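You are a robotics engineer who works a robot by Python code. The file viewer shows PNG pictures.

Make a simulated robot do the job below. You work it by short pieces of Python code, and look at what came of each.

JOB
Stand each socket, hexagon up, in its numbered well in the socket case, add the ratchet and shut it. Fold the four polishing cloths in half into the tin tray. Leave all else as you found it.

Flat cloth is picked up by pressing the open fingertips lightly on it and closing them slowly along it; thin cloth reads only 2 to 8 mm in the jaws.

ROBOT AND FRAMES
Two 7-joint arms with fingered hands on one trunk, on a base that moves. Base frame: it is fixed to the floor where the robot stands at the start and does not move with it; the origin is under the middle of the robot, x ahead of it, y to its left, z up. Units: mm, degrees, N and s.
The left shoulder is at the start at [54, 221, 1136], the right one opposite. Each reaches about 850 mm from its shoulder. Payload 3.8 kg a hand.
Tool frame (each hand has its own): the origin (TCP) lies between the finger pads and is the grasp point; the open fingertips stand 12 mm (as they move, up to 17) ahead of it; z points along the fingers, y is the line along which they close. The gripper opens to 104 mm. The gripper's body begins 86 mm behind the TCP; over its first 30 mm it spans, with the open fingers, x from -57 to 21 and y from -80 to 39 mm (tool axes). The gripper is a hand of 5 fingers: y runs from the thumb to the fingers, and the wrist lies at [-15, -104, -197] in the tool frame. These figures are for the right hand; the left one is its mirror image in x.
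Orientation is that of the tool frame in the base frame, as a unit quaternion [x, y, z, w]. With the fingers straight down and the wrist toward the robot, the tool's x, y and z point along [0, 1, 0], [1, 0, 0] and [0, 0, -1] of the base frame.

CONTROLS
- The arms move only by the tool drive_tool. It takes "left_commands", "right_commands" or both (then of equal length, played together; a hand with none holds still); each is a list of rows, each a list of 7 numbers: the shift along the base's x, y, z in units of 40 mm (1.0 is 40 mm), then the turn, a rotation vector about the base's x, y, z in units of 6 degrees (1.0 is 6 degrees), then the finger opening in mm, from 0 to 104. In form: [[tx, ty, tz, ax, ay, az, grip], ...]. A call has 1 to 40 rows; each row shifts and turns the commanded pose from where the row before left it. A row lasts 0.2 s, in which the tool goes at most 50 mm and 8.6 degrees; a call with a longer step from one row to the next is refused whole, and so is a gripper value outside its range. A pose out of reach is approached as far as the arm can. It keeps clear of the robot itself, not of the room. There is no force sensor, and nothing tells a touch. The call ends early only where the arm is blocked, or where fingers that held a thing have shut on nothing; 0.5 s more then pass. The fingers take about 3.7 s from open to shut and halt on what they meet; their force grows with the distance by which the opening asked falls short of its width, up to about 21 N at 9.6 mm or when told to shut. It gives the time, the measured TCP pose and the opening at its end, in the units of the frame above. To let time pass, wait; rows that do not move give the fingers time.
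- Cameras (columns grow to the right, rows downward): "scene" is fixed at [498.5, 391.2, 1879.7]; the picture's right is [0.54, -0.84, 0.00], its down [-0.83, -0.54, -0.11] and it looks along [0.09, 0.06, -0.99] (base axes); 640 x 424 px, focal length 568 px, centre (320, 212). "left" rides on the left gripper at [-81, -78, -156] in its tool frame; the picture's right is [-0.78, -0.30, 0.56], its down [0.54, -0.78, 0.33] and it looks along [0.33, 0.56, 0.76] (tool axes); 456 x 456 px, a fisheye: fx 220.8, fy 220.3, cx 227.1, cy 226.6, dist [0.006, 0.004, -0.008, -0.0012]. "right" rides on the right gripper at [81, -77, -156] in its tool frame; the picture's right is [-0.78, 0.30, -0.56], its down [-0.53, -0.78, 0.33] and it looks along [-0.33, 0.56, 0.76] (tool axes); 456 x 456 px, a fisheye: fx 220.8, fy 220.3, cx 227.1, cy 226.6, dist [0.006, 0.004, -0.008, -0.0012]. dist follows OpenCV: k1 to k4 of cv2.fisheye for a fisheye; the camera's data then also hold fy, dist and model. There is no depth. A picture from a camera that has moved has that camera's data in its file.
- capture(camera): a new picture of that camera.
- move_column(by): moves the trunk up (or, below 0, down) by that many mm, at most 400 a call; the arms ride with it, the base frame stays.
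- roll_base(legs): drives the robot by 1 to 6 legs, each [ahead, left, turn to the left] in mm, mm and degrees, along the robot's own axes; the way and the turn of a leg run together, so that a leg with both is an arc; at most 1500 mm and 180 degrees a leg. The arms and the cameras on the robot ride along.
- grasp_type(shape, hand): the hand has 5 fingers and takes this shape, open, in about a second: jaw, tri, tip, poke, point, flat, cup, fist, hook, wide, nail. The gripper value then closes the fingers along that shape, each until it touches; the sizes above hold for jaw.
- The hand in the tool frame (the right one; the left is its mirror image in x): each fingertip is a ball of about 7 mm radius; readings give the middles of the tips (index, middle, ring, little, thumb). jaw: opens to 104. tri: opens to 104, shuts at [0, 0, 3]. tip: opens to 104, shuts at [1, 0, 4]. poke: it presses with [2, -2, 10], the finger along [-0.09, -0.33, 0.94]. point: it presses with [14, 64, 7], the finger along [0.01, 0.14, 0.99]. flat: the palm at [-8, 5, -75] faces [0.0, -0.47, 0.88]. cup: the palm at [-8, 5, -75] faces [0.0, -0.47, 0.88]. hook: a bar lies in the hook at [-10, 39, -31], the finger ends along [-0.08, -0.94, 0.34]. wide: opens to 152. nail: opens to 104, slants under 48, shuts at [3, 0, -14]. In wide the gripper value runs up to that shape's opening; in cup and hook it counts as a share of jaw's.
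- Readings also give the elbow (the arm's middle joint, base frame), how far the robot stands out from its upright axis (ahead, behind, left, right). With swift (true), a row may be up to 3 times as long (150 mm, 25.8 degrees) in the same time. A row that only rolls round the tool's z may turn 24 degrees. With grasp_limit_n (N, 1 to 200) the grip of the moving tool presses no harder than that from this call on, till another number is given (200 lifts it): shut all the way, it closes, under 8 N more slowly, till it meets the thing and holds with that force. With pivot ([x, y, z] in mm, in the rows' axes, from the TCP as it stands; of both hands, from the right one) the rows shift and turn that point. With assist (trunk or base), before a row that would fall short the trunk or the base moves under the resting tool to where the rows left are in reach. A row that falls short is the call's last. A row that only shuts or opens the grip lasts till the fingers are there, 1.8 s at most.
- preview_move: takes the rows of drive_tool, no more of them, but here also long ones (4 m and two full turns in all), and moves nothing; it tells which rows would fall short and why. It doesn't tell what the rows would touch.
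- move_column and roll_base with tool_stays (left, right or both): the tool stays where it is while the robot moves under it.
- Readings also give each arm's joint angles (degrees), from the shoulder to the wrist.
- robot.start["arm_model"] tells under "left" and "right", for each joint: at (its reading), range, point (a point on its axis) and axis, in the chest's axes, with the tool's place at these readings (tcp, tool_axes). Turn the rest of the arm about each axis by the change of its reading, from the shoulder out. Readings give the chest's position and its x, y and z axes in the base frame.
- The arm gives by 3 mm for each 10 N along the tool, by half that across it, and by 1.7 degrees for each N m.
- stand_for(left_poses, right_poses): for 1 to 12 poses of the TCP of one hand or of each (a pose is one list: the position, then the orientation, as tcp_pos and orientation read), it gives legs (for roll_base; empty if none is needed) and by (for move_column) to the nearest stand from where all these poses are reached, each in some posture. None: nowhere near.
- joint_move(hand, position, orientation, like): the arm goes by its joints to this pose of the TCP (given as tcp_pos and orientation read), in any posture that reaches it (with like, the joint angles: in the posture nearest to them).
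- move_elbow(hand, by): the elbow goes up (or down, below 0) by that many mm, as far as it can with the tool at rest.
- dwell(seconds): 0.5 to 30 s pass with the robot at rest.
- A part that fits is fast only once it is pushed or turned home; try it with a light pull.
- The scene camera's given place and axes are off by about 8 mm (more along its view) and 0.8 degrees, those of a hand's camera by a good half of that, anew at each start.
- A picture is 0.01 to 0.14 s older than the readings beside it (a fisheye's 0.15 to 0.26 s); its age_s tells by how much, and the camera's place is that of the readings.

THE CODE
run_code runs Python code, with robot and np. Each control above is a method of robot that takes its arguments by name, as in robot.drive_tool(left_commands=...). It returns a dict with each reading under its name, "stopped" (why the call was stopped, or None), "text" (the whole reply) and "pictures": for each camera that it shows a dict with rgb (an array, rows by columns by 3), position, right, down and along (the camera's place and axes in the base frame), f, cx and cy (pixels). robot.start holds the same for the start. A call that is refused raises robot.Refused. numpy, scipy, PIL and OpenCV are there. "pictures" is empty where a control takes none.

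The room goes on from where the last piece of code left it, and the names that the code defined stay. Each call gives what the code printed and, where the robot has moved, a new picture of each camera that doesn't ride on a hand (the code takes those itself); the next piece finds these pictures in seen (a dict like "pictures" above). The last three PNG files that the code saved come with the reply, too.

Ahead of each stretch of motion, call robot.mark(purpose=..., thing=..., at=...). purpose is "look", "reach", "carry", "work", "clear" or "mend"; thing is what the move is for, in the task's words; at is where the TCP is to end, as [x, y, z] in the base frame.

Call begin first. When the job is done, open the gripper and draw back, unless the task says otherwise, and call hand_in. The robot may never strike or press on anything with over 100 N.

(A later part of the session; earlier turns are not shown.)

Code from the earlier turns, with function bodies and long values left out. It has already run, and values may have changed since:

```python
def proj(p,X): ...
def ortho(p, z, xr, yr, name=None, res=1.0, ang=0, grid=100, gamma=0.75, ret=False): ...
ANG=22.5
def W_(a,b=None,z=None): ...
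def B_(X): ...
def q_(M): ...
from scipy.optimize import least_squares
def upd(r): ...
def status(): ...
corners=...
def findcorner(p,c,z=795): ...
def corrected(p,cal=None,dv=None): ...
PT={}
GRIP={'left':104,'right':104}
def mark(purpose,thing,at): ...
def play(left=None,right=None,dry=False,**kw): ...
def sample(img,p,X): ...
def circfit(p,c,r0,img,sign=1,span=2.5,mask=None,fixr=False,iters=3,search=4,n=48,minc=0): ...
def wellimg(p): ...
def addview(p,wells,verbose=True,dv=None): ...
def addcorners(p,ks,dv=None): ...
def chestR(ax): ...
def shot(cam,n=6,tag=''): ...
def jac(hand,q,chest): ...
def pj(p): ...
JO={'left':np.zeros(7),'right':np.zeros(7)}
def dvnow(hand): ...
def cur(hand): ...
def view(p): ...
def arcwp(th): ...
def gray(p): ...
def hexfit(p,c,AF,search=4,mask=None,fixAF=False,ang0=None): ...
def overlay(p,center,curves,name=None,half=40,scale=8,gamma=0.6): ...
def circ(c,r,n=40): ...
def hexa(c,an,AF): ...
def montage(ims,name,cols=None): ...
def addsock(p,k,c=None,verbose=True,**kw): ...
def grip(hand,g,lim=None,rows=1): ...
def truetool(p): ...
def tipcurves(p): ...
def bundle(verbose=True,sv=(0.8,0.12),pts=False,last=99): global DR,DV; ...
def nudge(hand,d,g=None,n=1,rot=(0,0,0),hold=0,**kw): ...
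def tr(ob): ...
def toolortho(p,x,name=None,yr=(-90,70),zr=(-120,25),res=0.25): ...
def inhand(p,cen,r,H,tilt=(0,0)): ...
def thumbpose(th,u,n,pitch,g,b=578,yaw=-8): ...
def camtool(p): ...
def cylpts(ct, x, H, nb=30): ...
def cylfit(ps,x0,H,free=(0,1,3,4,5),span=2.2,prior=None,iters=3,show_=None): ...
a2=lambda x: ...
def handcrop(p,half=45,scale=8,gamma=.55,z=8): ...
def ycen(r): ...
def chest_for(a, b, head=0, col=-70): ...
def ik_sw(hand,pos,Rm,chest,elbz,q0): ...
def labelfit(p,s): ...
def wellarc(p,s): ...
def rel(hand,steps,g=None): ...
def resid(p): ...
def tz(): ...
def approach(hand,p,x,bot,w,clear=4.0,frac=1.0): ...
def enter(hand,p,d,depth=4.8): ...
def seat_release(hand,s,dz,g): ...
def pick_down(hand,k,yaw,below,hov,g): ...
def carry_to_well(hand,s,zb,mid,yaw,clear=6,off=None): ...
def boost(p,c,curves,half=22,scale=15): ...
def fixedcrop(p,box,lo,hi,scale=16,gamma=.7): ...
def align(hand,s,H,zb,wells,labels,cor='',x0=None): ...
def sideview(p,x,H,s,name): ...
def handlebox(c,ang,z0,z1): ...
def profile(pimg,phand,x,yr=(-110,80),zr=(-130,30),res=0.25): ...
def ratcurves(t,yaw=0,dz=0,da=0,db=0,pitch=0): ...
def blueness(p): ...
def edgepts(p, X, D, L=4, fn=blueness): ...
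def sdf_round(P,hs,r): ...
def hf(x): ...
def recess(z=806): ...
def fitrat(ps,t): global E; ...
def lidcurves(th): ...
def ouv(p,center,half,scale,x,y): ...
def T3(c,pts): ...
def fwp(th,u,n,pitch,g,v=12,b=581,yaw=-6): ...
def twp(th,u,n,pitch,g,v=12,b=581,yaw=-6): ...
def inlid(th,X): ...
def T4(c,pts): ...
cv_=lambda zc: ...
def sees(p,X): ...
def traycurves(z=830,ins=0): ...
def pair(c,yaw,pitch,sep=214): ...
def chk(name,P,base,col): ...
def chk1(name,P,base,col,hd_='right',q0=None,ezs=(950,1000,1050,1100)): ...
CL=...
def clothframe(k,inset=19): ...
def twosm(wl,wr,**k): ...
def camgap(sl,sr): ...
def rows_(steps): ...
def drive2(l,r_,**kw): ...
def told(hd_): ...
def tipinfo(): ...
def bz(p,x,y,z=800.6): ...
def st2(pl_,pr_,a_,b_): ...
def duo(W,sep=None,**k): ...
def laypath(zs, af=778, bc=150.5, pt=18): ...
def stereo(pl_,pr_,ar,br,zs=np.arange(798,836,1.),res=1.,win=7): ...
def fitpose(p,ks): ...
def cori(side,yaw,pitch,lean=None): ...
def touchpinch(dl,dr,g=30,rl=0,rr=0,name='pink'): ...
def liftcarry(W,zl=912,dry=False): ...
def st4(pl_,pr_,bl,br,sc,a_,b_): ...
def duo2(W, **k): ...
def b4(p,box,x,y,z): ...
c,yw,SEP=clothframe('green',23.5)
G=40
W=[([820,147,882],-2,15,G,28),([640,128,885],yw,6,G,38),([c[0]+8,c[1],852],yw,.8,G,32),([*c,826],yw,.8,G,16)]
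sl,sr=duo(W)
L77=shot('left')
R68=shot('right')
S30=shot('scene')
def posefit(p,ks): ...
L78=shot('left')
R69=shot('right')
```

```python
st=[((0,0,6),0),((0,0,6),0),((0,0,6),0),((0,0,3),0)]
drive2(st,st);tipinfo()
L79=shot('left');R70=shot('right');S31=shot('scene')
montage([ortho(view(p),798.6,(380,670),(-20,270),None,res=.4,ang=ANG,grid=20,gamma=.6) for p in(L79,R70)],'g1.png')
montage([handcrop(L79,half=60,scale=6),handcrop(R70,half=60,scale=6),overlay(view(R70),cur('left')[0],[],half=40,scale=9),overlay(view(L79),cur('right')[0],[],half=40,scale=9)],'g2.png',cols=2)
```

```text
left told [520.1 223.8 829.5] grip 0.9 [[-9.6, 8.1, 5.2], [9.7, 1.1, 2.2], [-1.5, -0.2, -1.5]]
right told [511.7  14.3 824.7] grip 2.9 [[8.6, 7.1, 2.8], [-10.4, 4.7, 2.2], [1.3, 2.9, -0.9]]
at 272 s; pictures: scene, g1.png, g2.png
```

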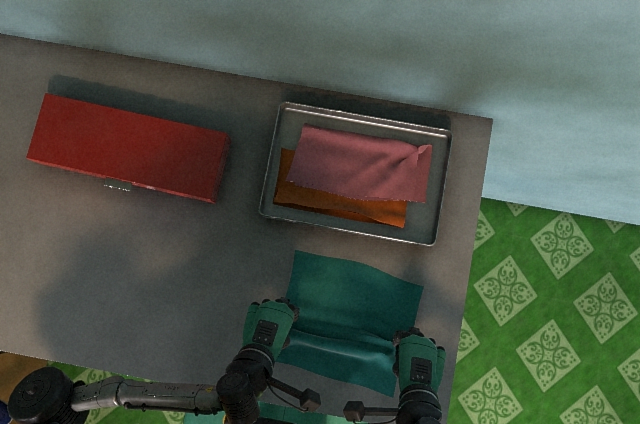

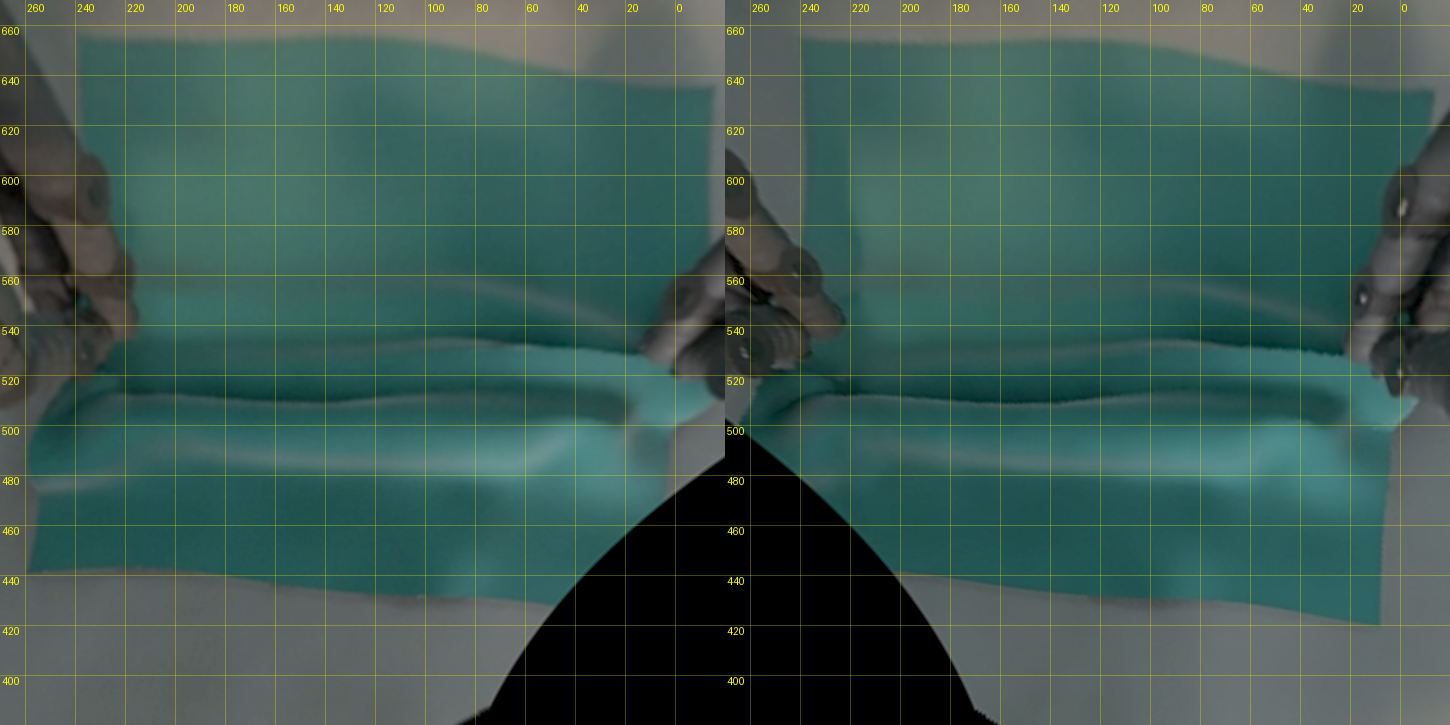

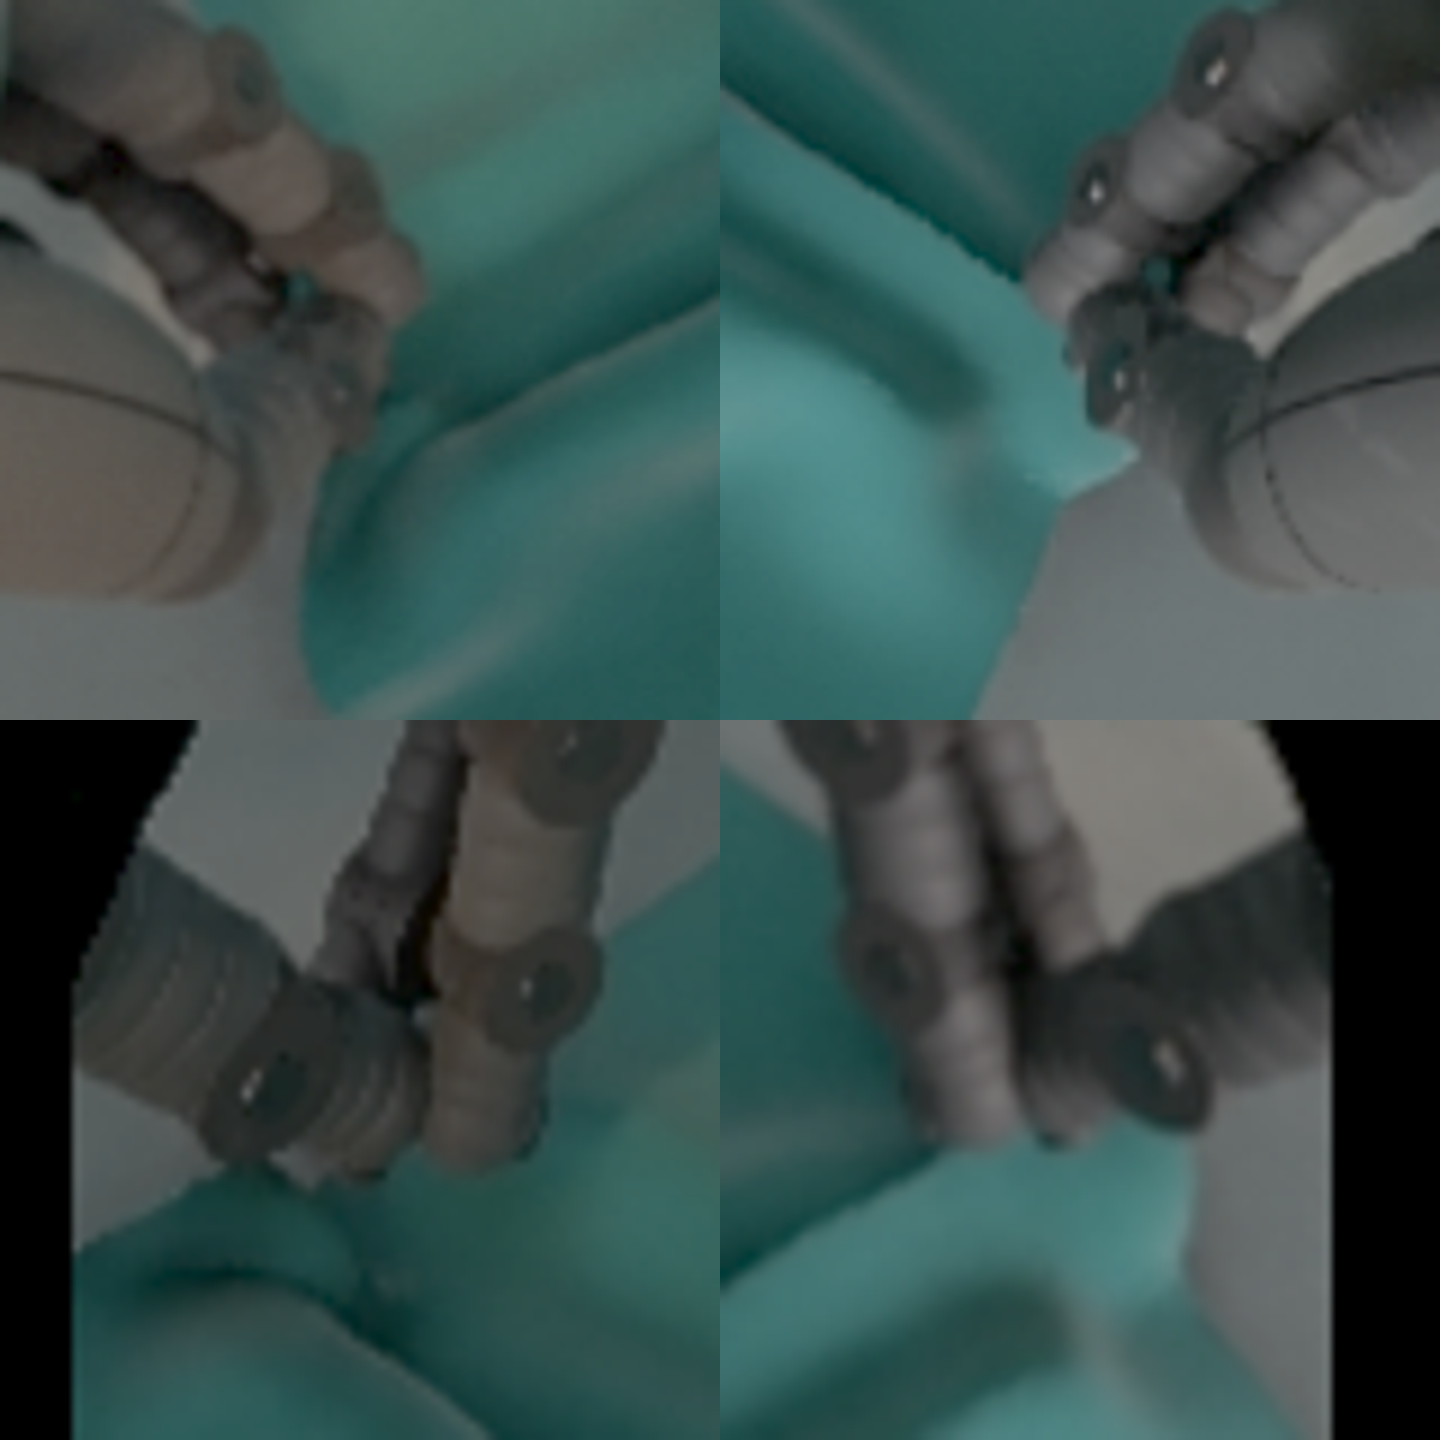

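```python
mark('mend','green polishing cloth',[542,222,812])
l=[((4,0,0),39,(0,.3,0)),((5,0,0),39,(0,.3,0)),((5,0,0),39),((4,0,0),39),((2.5,0,0),39),((0,0,0),39),((0,0,0),39)]
r_=[((3,0,0),34,(0,.3,0)),((3,0,0),34,(0,.2,0)),((3,0,0),34),((3,0,0),34),((2.5,0,0),34),((0,0,0),34),((0,0,0),34)]
drive2(l,r_);tipinfo();status()
L80=shot('left');R71=shot('right')
for p in(L80,R71):
    t,Rm=truetool(p);print(p['cam'],t,[np.round(t+Rm@p['tips'][i],1) for i in(0,1,4)])
montage([ortho(view(p),798.6,(380,670),(-20,270),None,res=.4,ang=ANG,grid=20,gamma=.6) for p in(L80,R71)],'h1.png')
montage([handcrop(L80,half=60,scale=6),handcrop(R71,half=60,scale=6),overlay(view(R71),cur('left')[0]+[-10,0,-10],[],half=40,scale=9),overlay(view(L80),cur('right')[0]+[-10,0,-10],[],half=40,scale=9)],'h2.png',cols=2)
```

```text
left told [540.2 222.8 830. ] grip 37.4 [[-8.1, 25.8, 4.3], [9.7, 27.0, 4.7], [-0.2, -27.4, 2.9]]
right told [526.7  14.6 823.8] grip 34.6 [[9.3, 23.7, 3.9], [-8.1, 24.1, 3.7], [-0.3, -23.3, 2.5]]
t 273.2 base [102.1 216.9] 0.1 chest [ 117.   217.9 1142. ] bow 8.8
left [540.2 222.8 830. ] yaw/pitch/roll [-2.6  0.5 -5.5] grip 37.4 tri q [ 48.6  30.3 -63.6 123.   17.4 -90.5  69.5] elb [336.5 564.1 940. ]
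right [526.7  14.6 823.8] yaw/pitch/roll [-1.6  0.8  3.7] grip 34.6 tri q [  67.1   76.2  -82.1  136.4 -148.1   63.  -103.3] elb [ 242.5 -278.9 1088. ]
left [541.7 223.  828.3] [array([567.2, 213.6, 825. ]), array([569.1, 231.2, 823. ]), array([514.3, 223.6, 825.1])]
right [527.   16.2 826.3] [array([551. ,  25. , 823.4]), array([550.9,   7.7, 822.4]), array([503.7,  16.7, 823.4])]
at 273 s; pictures: scene, h1.png, h2.png
```

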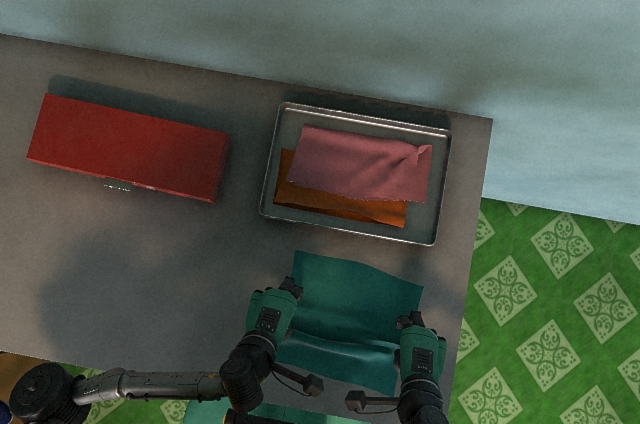

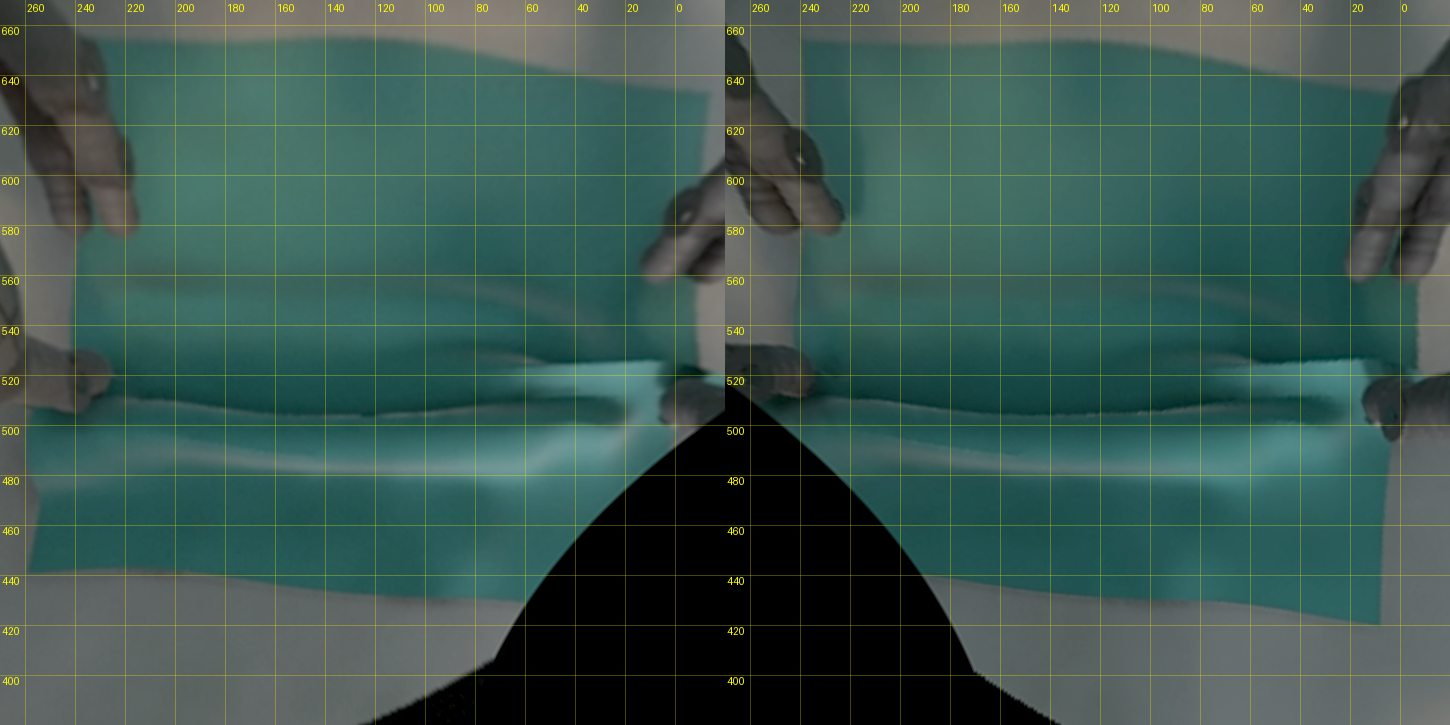

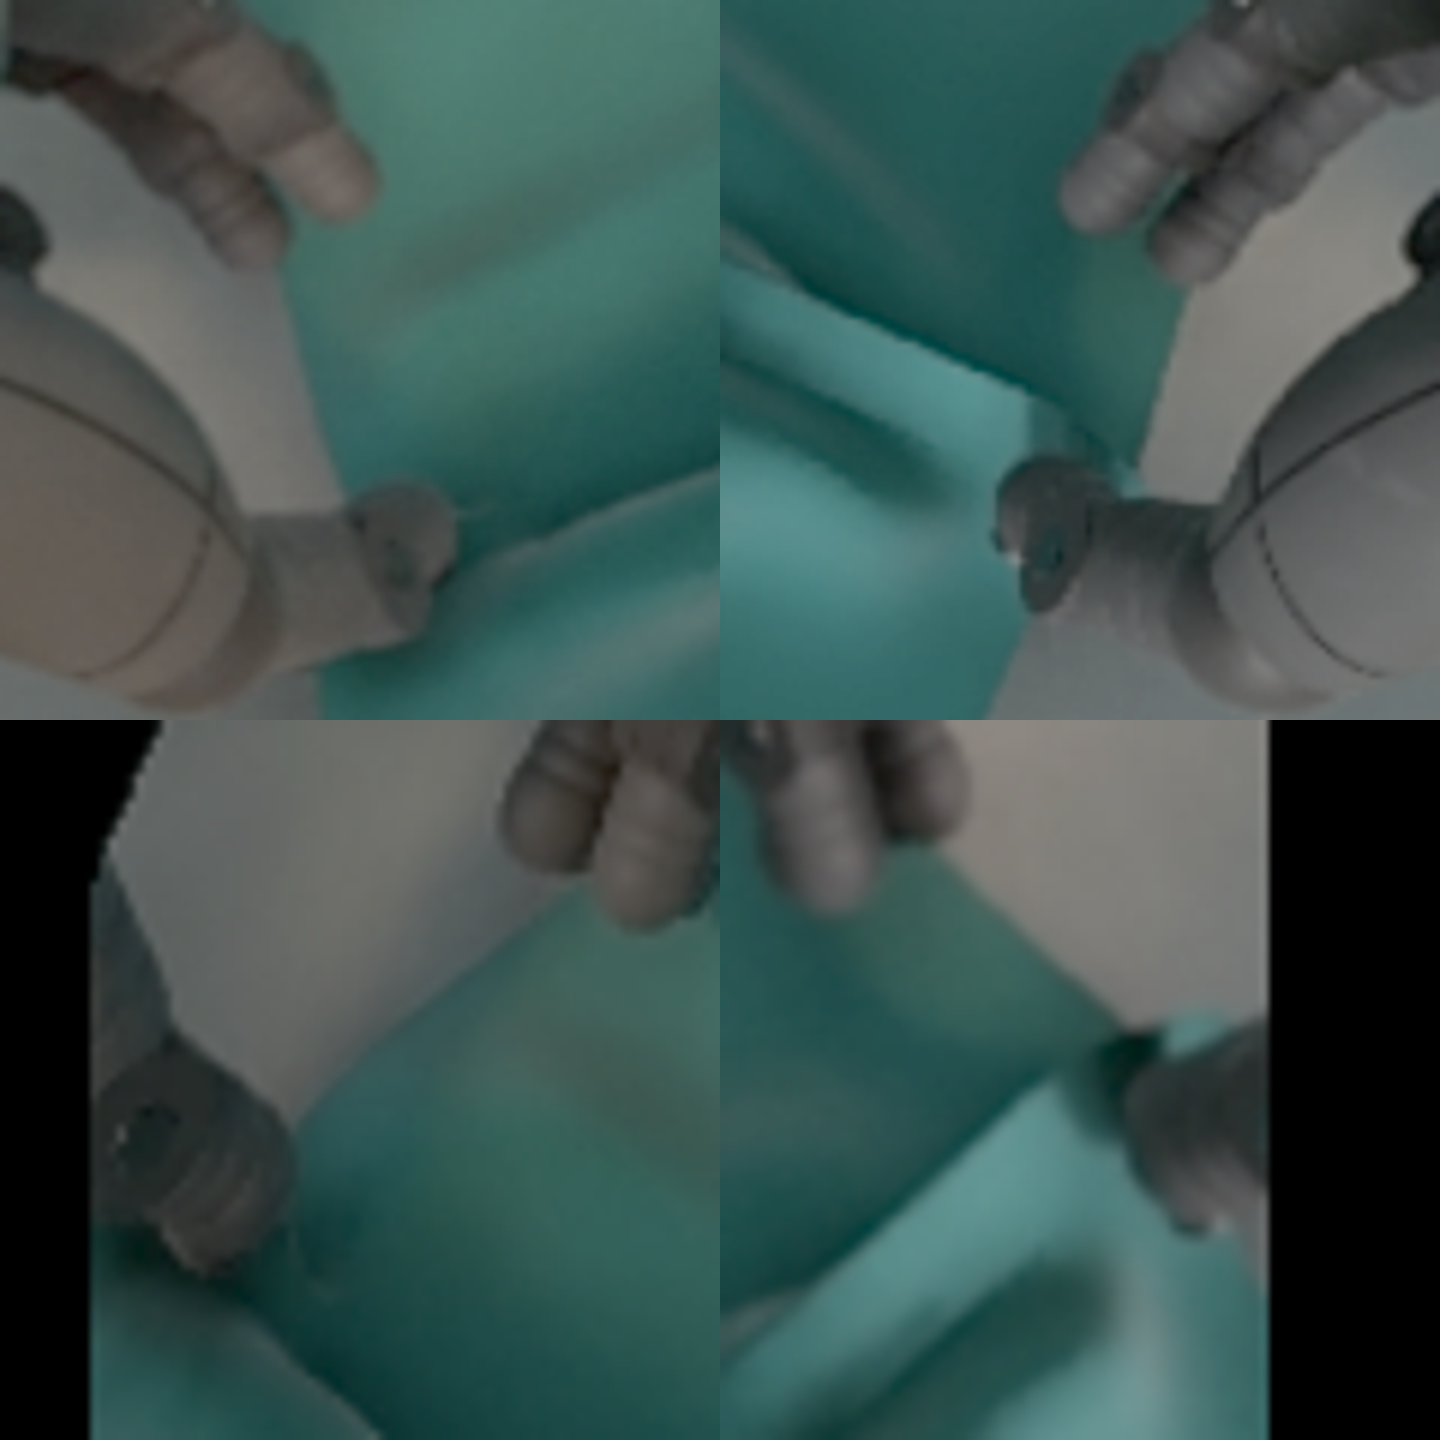

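```python
def touchpinch(dl,dr,gl=30,gr=None,rl=0,rr=0,name='pink',purpose='work',lo=1.0,hi=3.6):
    gr=gr or gl
    z0={k:told(k) for k in('left','right')};fr=np.array([.42,.35,.17,.06]);dl=np.array(dl,float);dr=np.array(dr,float)
    fh=np.array([.6,.4,0,0]);mk=lambda d,i:np.array([d[0]*fh[i],d[1]*fh[i],d[2]*fr[i]])
    drive2([(mk(dl,i),gl,(0,rl*fh[i],0)) for i in range(4)],[(mk(dr,i),gr,(0,rr*fh[i],0)) for i in range(4)]);tipinfo()
    el,er=told('left')-z0['left']-dl,told('right')-z0['right']-dr;print('short of the aim',el,er)
    if min(el[2],er[2])<lo or max(el[2],er[2])>hi: print('press is off');return False
    return closeboth(gl,gr,name,purpose)
def closeboth(gl,gr,name,purpose='work',dz=(0,0)):
    mark(purpose,name+' polishing cloth',cur('left')[0])
    n=int((min(gl,gr)-12)/3.4);a_=list(np.round(np.linspace(gl,12,n+1)[1:],1))+[0,0];b_=list(np.round(np.linspace(gr,12,n+1)[1:],1))+[0,0]
    l=[((0,0,0),x) for x in a_];r_=[((0,0,0),x) for x in b_]
    if any(dz): l=[((0,0,dz[0]),gl)]+l;r_=[((0,0,dz[1]),gr)]+r_
    drive2(l,r_,grasp_limit_n=20);tipinfo();status();return True
def pinchviews(tag,ar=(380,670),br_=(-20,270),z=798.6):
    global Lp,Rp
    Lp=shot('left');Rp=shot('right')
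    for p in(Lp,Rp):
        t,Rm=truetool(p);print(p['cam'],p['id'],t,[np.round(t+Rm@p['tips'][i],1) for i in(0,1,4)])
    montage([ortho(view(p),z,ar,br_,None,res=.4,ang=ANG,grid=20,gamma=.6) for p in(Lp,Rp)],tag+'1.png')
    montage([handcrop(Lp,half=60,scale=6),handcrop(Rp,half=60,scale=6),overlay(view(Rp),cur('left')[0],[],half=40,scale=9),overlay(view(Lp),cur('right')[0],[],half=40,scale=9)],tag+'2.png',cols=2)
touchpinch((2.5,-3,813.2-830),(2.5,0,807.6-823.8),46,39,rl=-.5,name='green',purpose='mend')
pinchviews('i')
```

```text
left told [543.2 220.  815.7] grip 45.6 [[-8.0, 30.5, 4.3], [9.0, 30.0, 4.5], [-0.1, -30.1, 2.9]]
right told [529.5  14.8 809.8] grip 38.8 [[9.1, 26.8, 4.4], [-8.1, 25.7, 3.6], [-0.3, -27.9, 2.6]]
short of the aim [0.5 0.1 2.5] [0.3 0.2 2.2]
left told [543.6 219.6 815.3] grip 8.4 [[-8.1, 10.3, 3.5], [10.0, 6.6, 2.0], [-2.5, -4.2, -0.3]]
right told [528.7  14.6 808.3] grip 8.9 [[8.3, 7.6, 2.8], [-9.0, 6.3, 0.8], [2.3, 0.7, -2.5]]
t 277.3 base [102.1 216.9] 0.1 chest [ 116.8  218.  1142. ] bow 8.8
left [543.6 219.6 815.3] yaw/pitch/roll [-2.6  1.3 -5.5] grip 8.4 tri q [ 47.5  30.  -64.8 121.2  15.  -88.1  69.9] elb [332.6 562.5 935.9]
right [528.7  14.6 808.3] yaw/pitch/roll [-1.8  0.3  4.1] grip 8.9 tri q [  65.5   75.1  -82.9  134.3 -149.7   61.2 -102.7] elb [ 245.8 -277.  1081.9]
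left 196 [545.  219.8 813.5] [array([555.1, 211.1, 811.1]), array([552. , 229.3, 810.8]), array([540.7, 217.5, 813.9])]
right 197 [529.2  16.2 810.9] [array([537.1,  24.4, 808.8]), array([535.2,   7.1, 809.4]), array([529.9,  18.3, 813.5])]
at 278 s; pictures: scene, i1.png, i2.png
```

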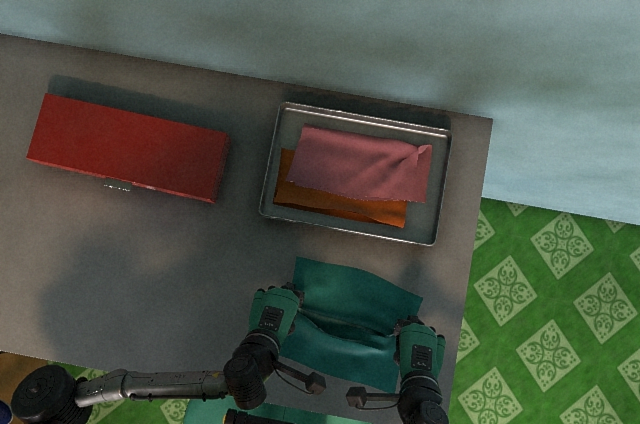

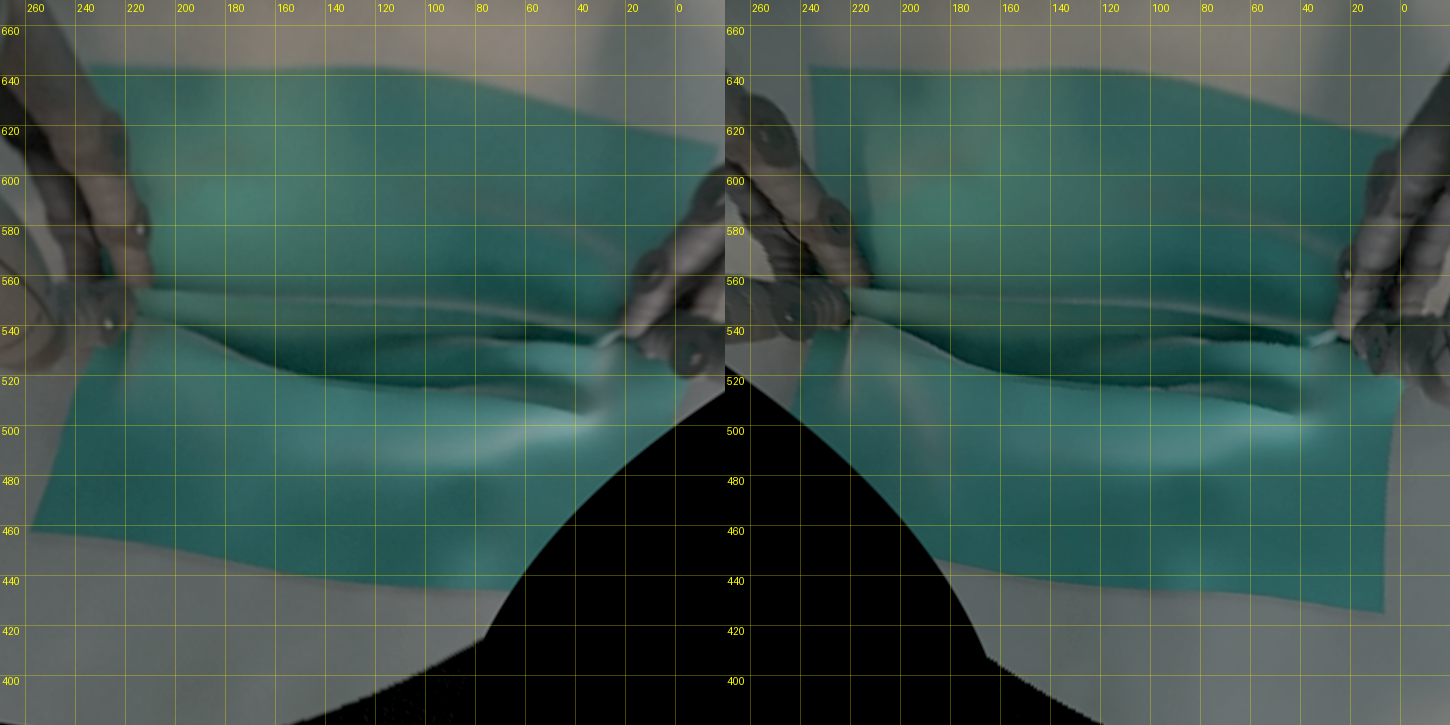

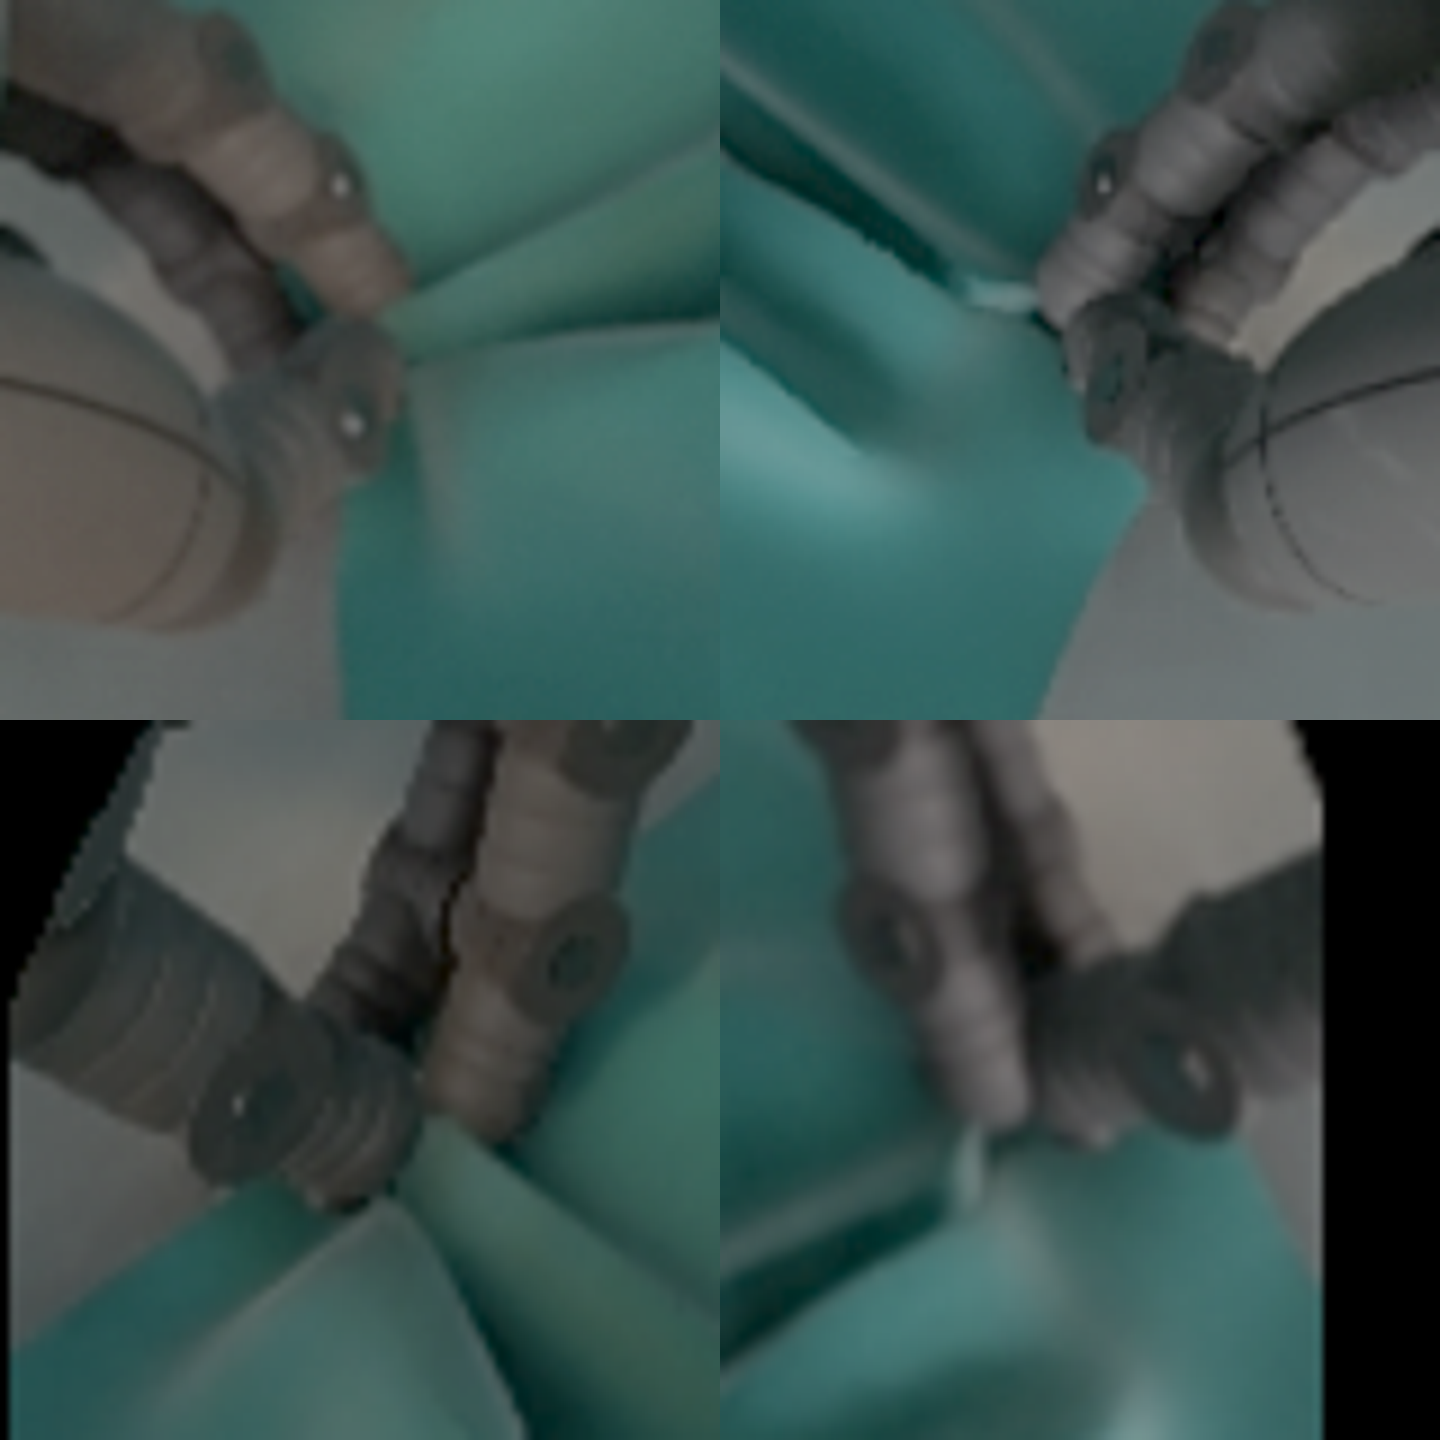

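```python
mark('work','green polishing cloth',[545,220,950])
st=[((0,0,5),0),((0,0,8),0),((0,0,8),0),((0,0,4),0)]
drive2(st,st);tipinfo()
pinchviews('j')
```

```text
STOPPED: stopped in row 4 (right hand): the held thing left the tool; the commanded pose is now the measured one
STOPPED stopped in row 4 (right hand): the held thing left the tool; the commanded pose is now the measured one
left told [543.  220.6 838.1] grip 1.3 [[-10.0, 10.2, 4.1], [10.4, 0.3, 0.6], [-4.1, -2.0, 1.3]]
right told [529.1  14.6 832.6] grip 0.0 [[10.5, 7.3, 4.8], [-9.1, 1.5, 1.9], [2.7, 0.6, 1.4]]
left 198 [544.5 220.8 836.4] [array([554.4, 210. , 833.4]), array([545.3, 231. , 834.9]), array([542.4, 216.6, 835.4])]
right 199 [529.4  16.3 835.1] [array([537. ,  26.9, 831.2]), array([530.6,   7.3, 832.5]), array([530. ,  19.1, 833.9])]
at 280 s; pictures: scene, j1.png, j2.png
```

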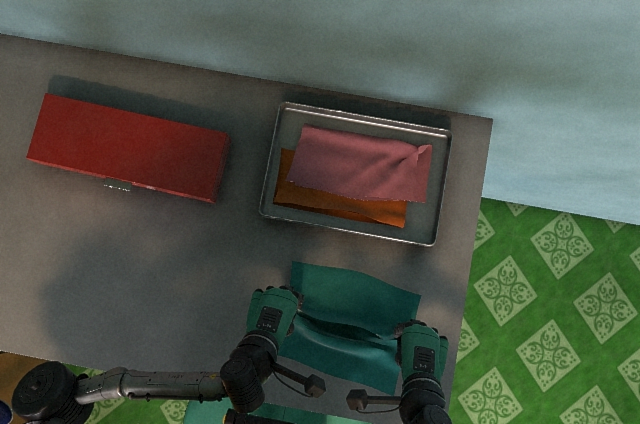

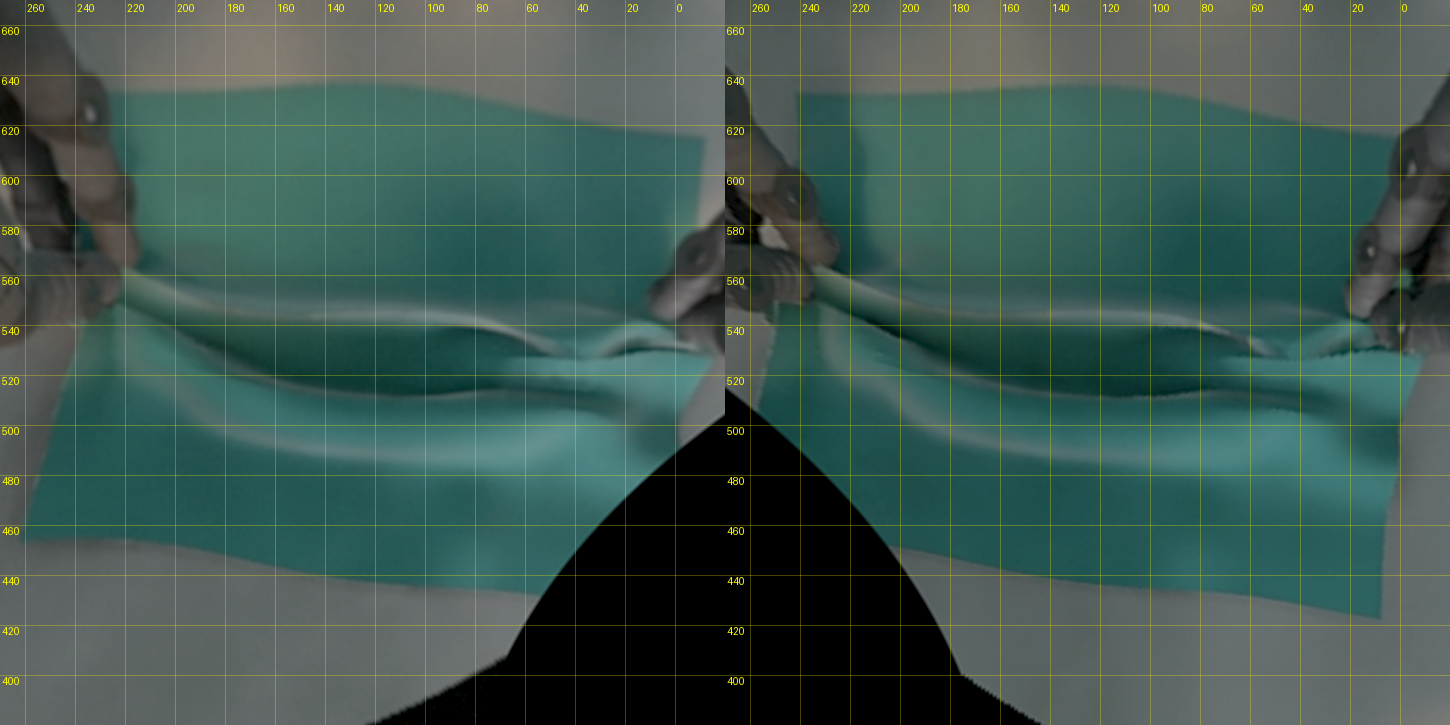

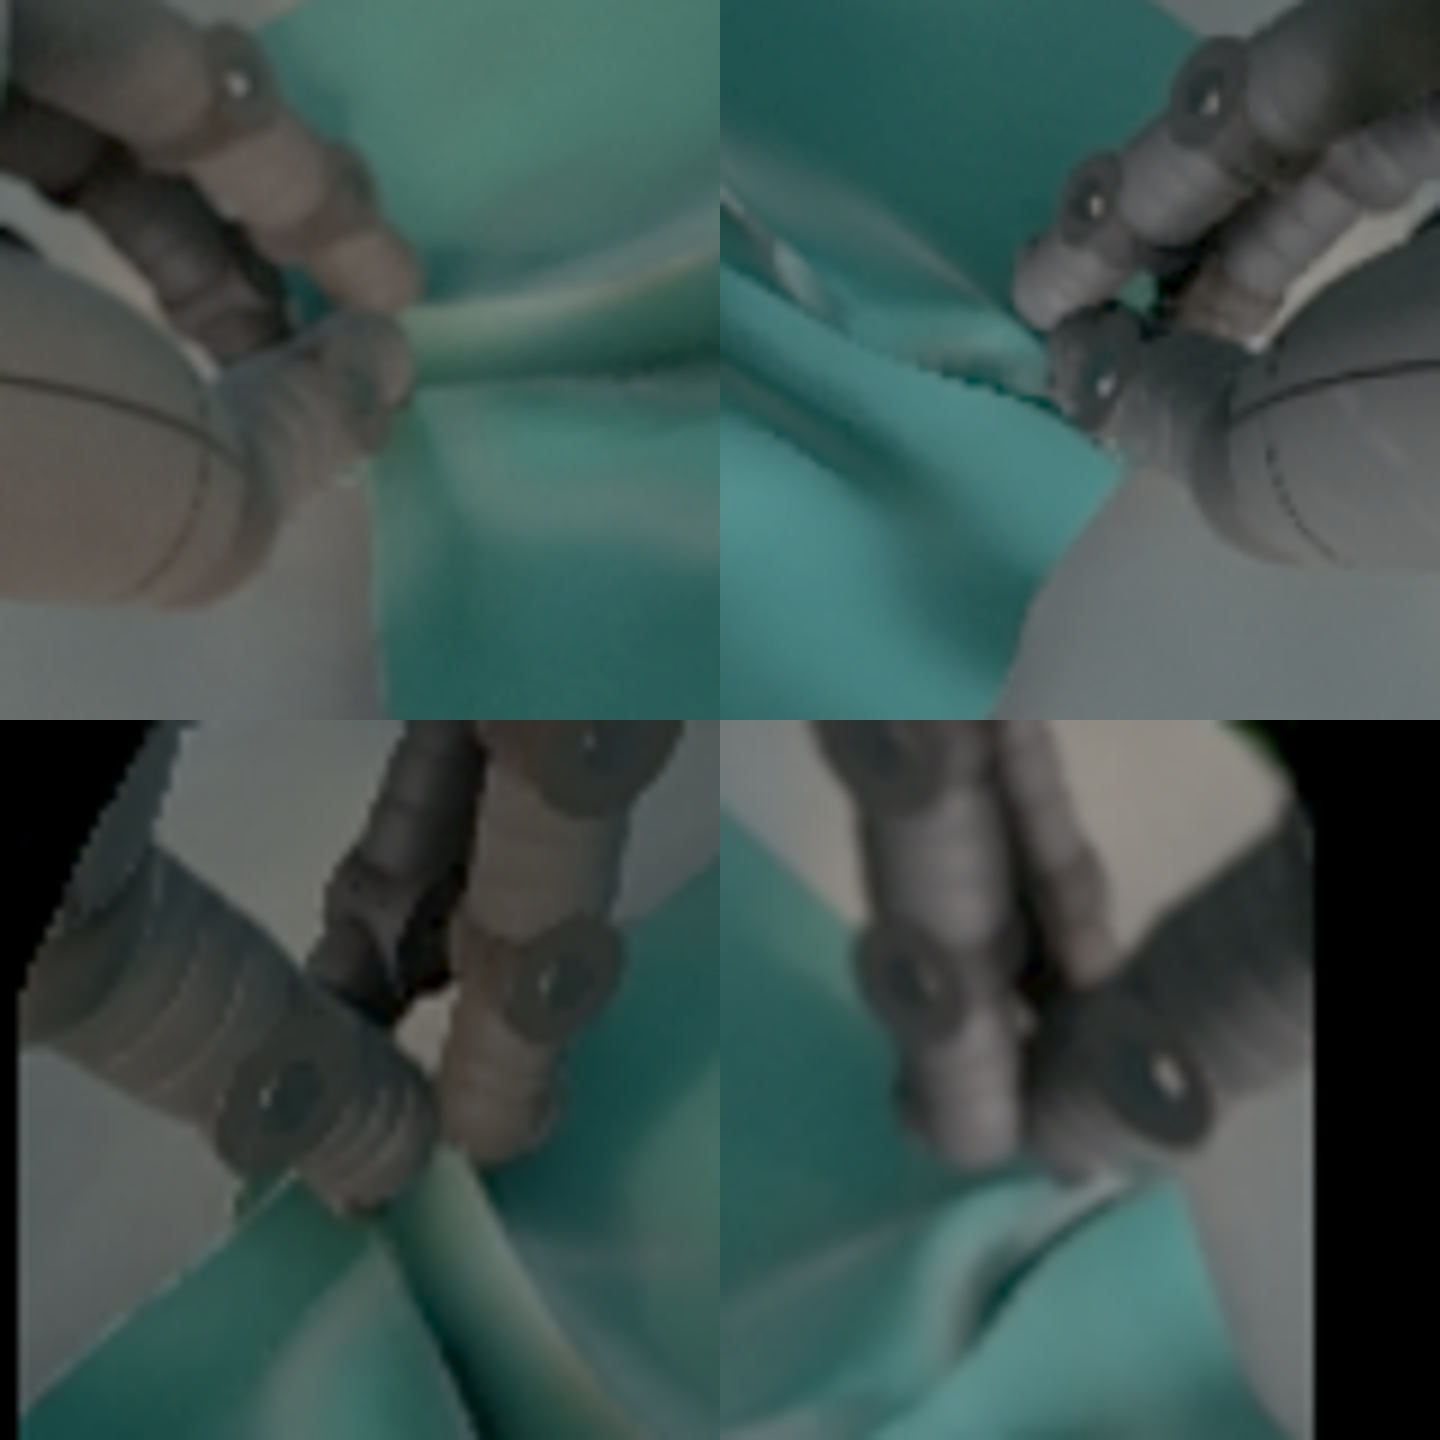

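```python
mark('mend','green polishing cloth',[523,17,813])
r=upd(robot.drive_tool(right_commands=rows_([((-2,0,2),42),((-2,1,0),42),((-1,1,0),42),((-1,0,0),42),((0,0,0),42),((0,0,-1),42),((0,0,-3),42)])));GRIP['right']=42;print(r.get('stopped'));tipinfo()
d=811-told('right')[2]
r=upd(robot.drive_tool(right_commands=rows_([((0,0,d*f),42) for f in(.42,.35,.17,.06)])));tipinfo()
pinchviews('k')
```

```text
None
left told [543.  220.6 837.9] grip 0.0 [[-9.3, 10.7, 5.3], [10.5, -1.8, 0.5], [-4.2, -0.7, 0.7]]
right told [523.2  16.6 830.2] grip 42.9 [[8.2, 27.9, 3.6], [-9.7, 28.1, 3.8], [-0.2, -28.7, 2.5]]
left told [543.  220.6 837.9] grip 0.0 [[-9.3, 10.7, 5.3], [10.5, -1.8, 0.5], [-4.2, -0.7, 0.7]]
right told [523.2  16.1 811.6] grip 42.9 [[8.2, 27.9, 3.6], [-9.7, 28.1, 3.8], [-0.2, -28.7, 2.5]]
left 200 [544.5 220.8 836.2] [array([554.9, 210.6, 832. ]), array([543.1, 231.3, 834.7]), array([543.6, 216.6, 835.8])]
right 201 [523.6  17.7 814.1] [array([551.8,  25.3, 811.3]), array([551.4,   7.5, 809.7]), array([495. ,  18.6, 811.4])]
at 283 s; pictures: scene, k1.png, k2.png
```

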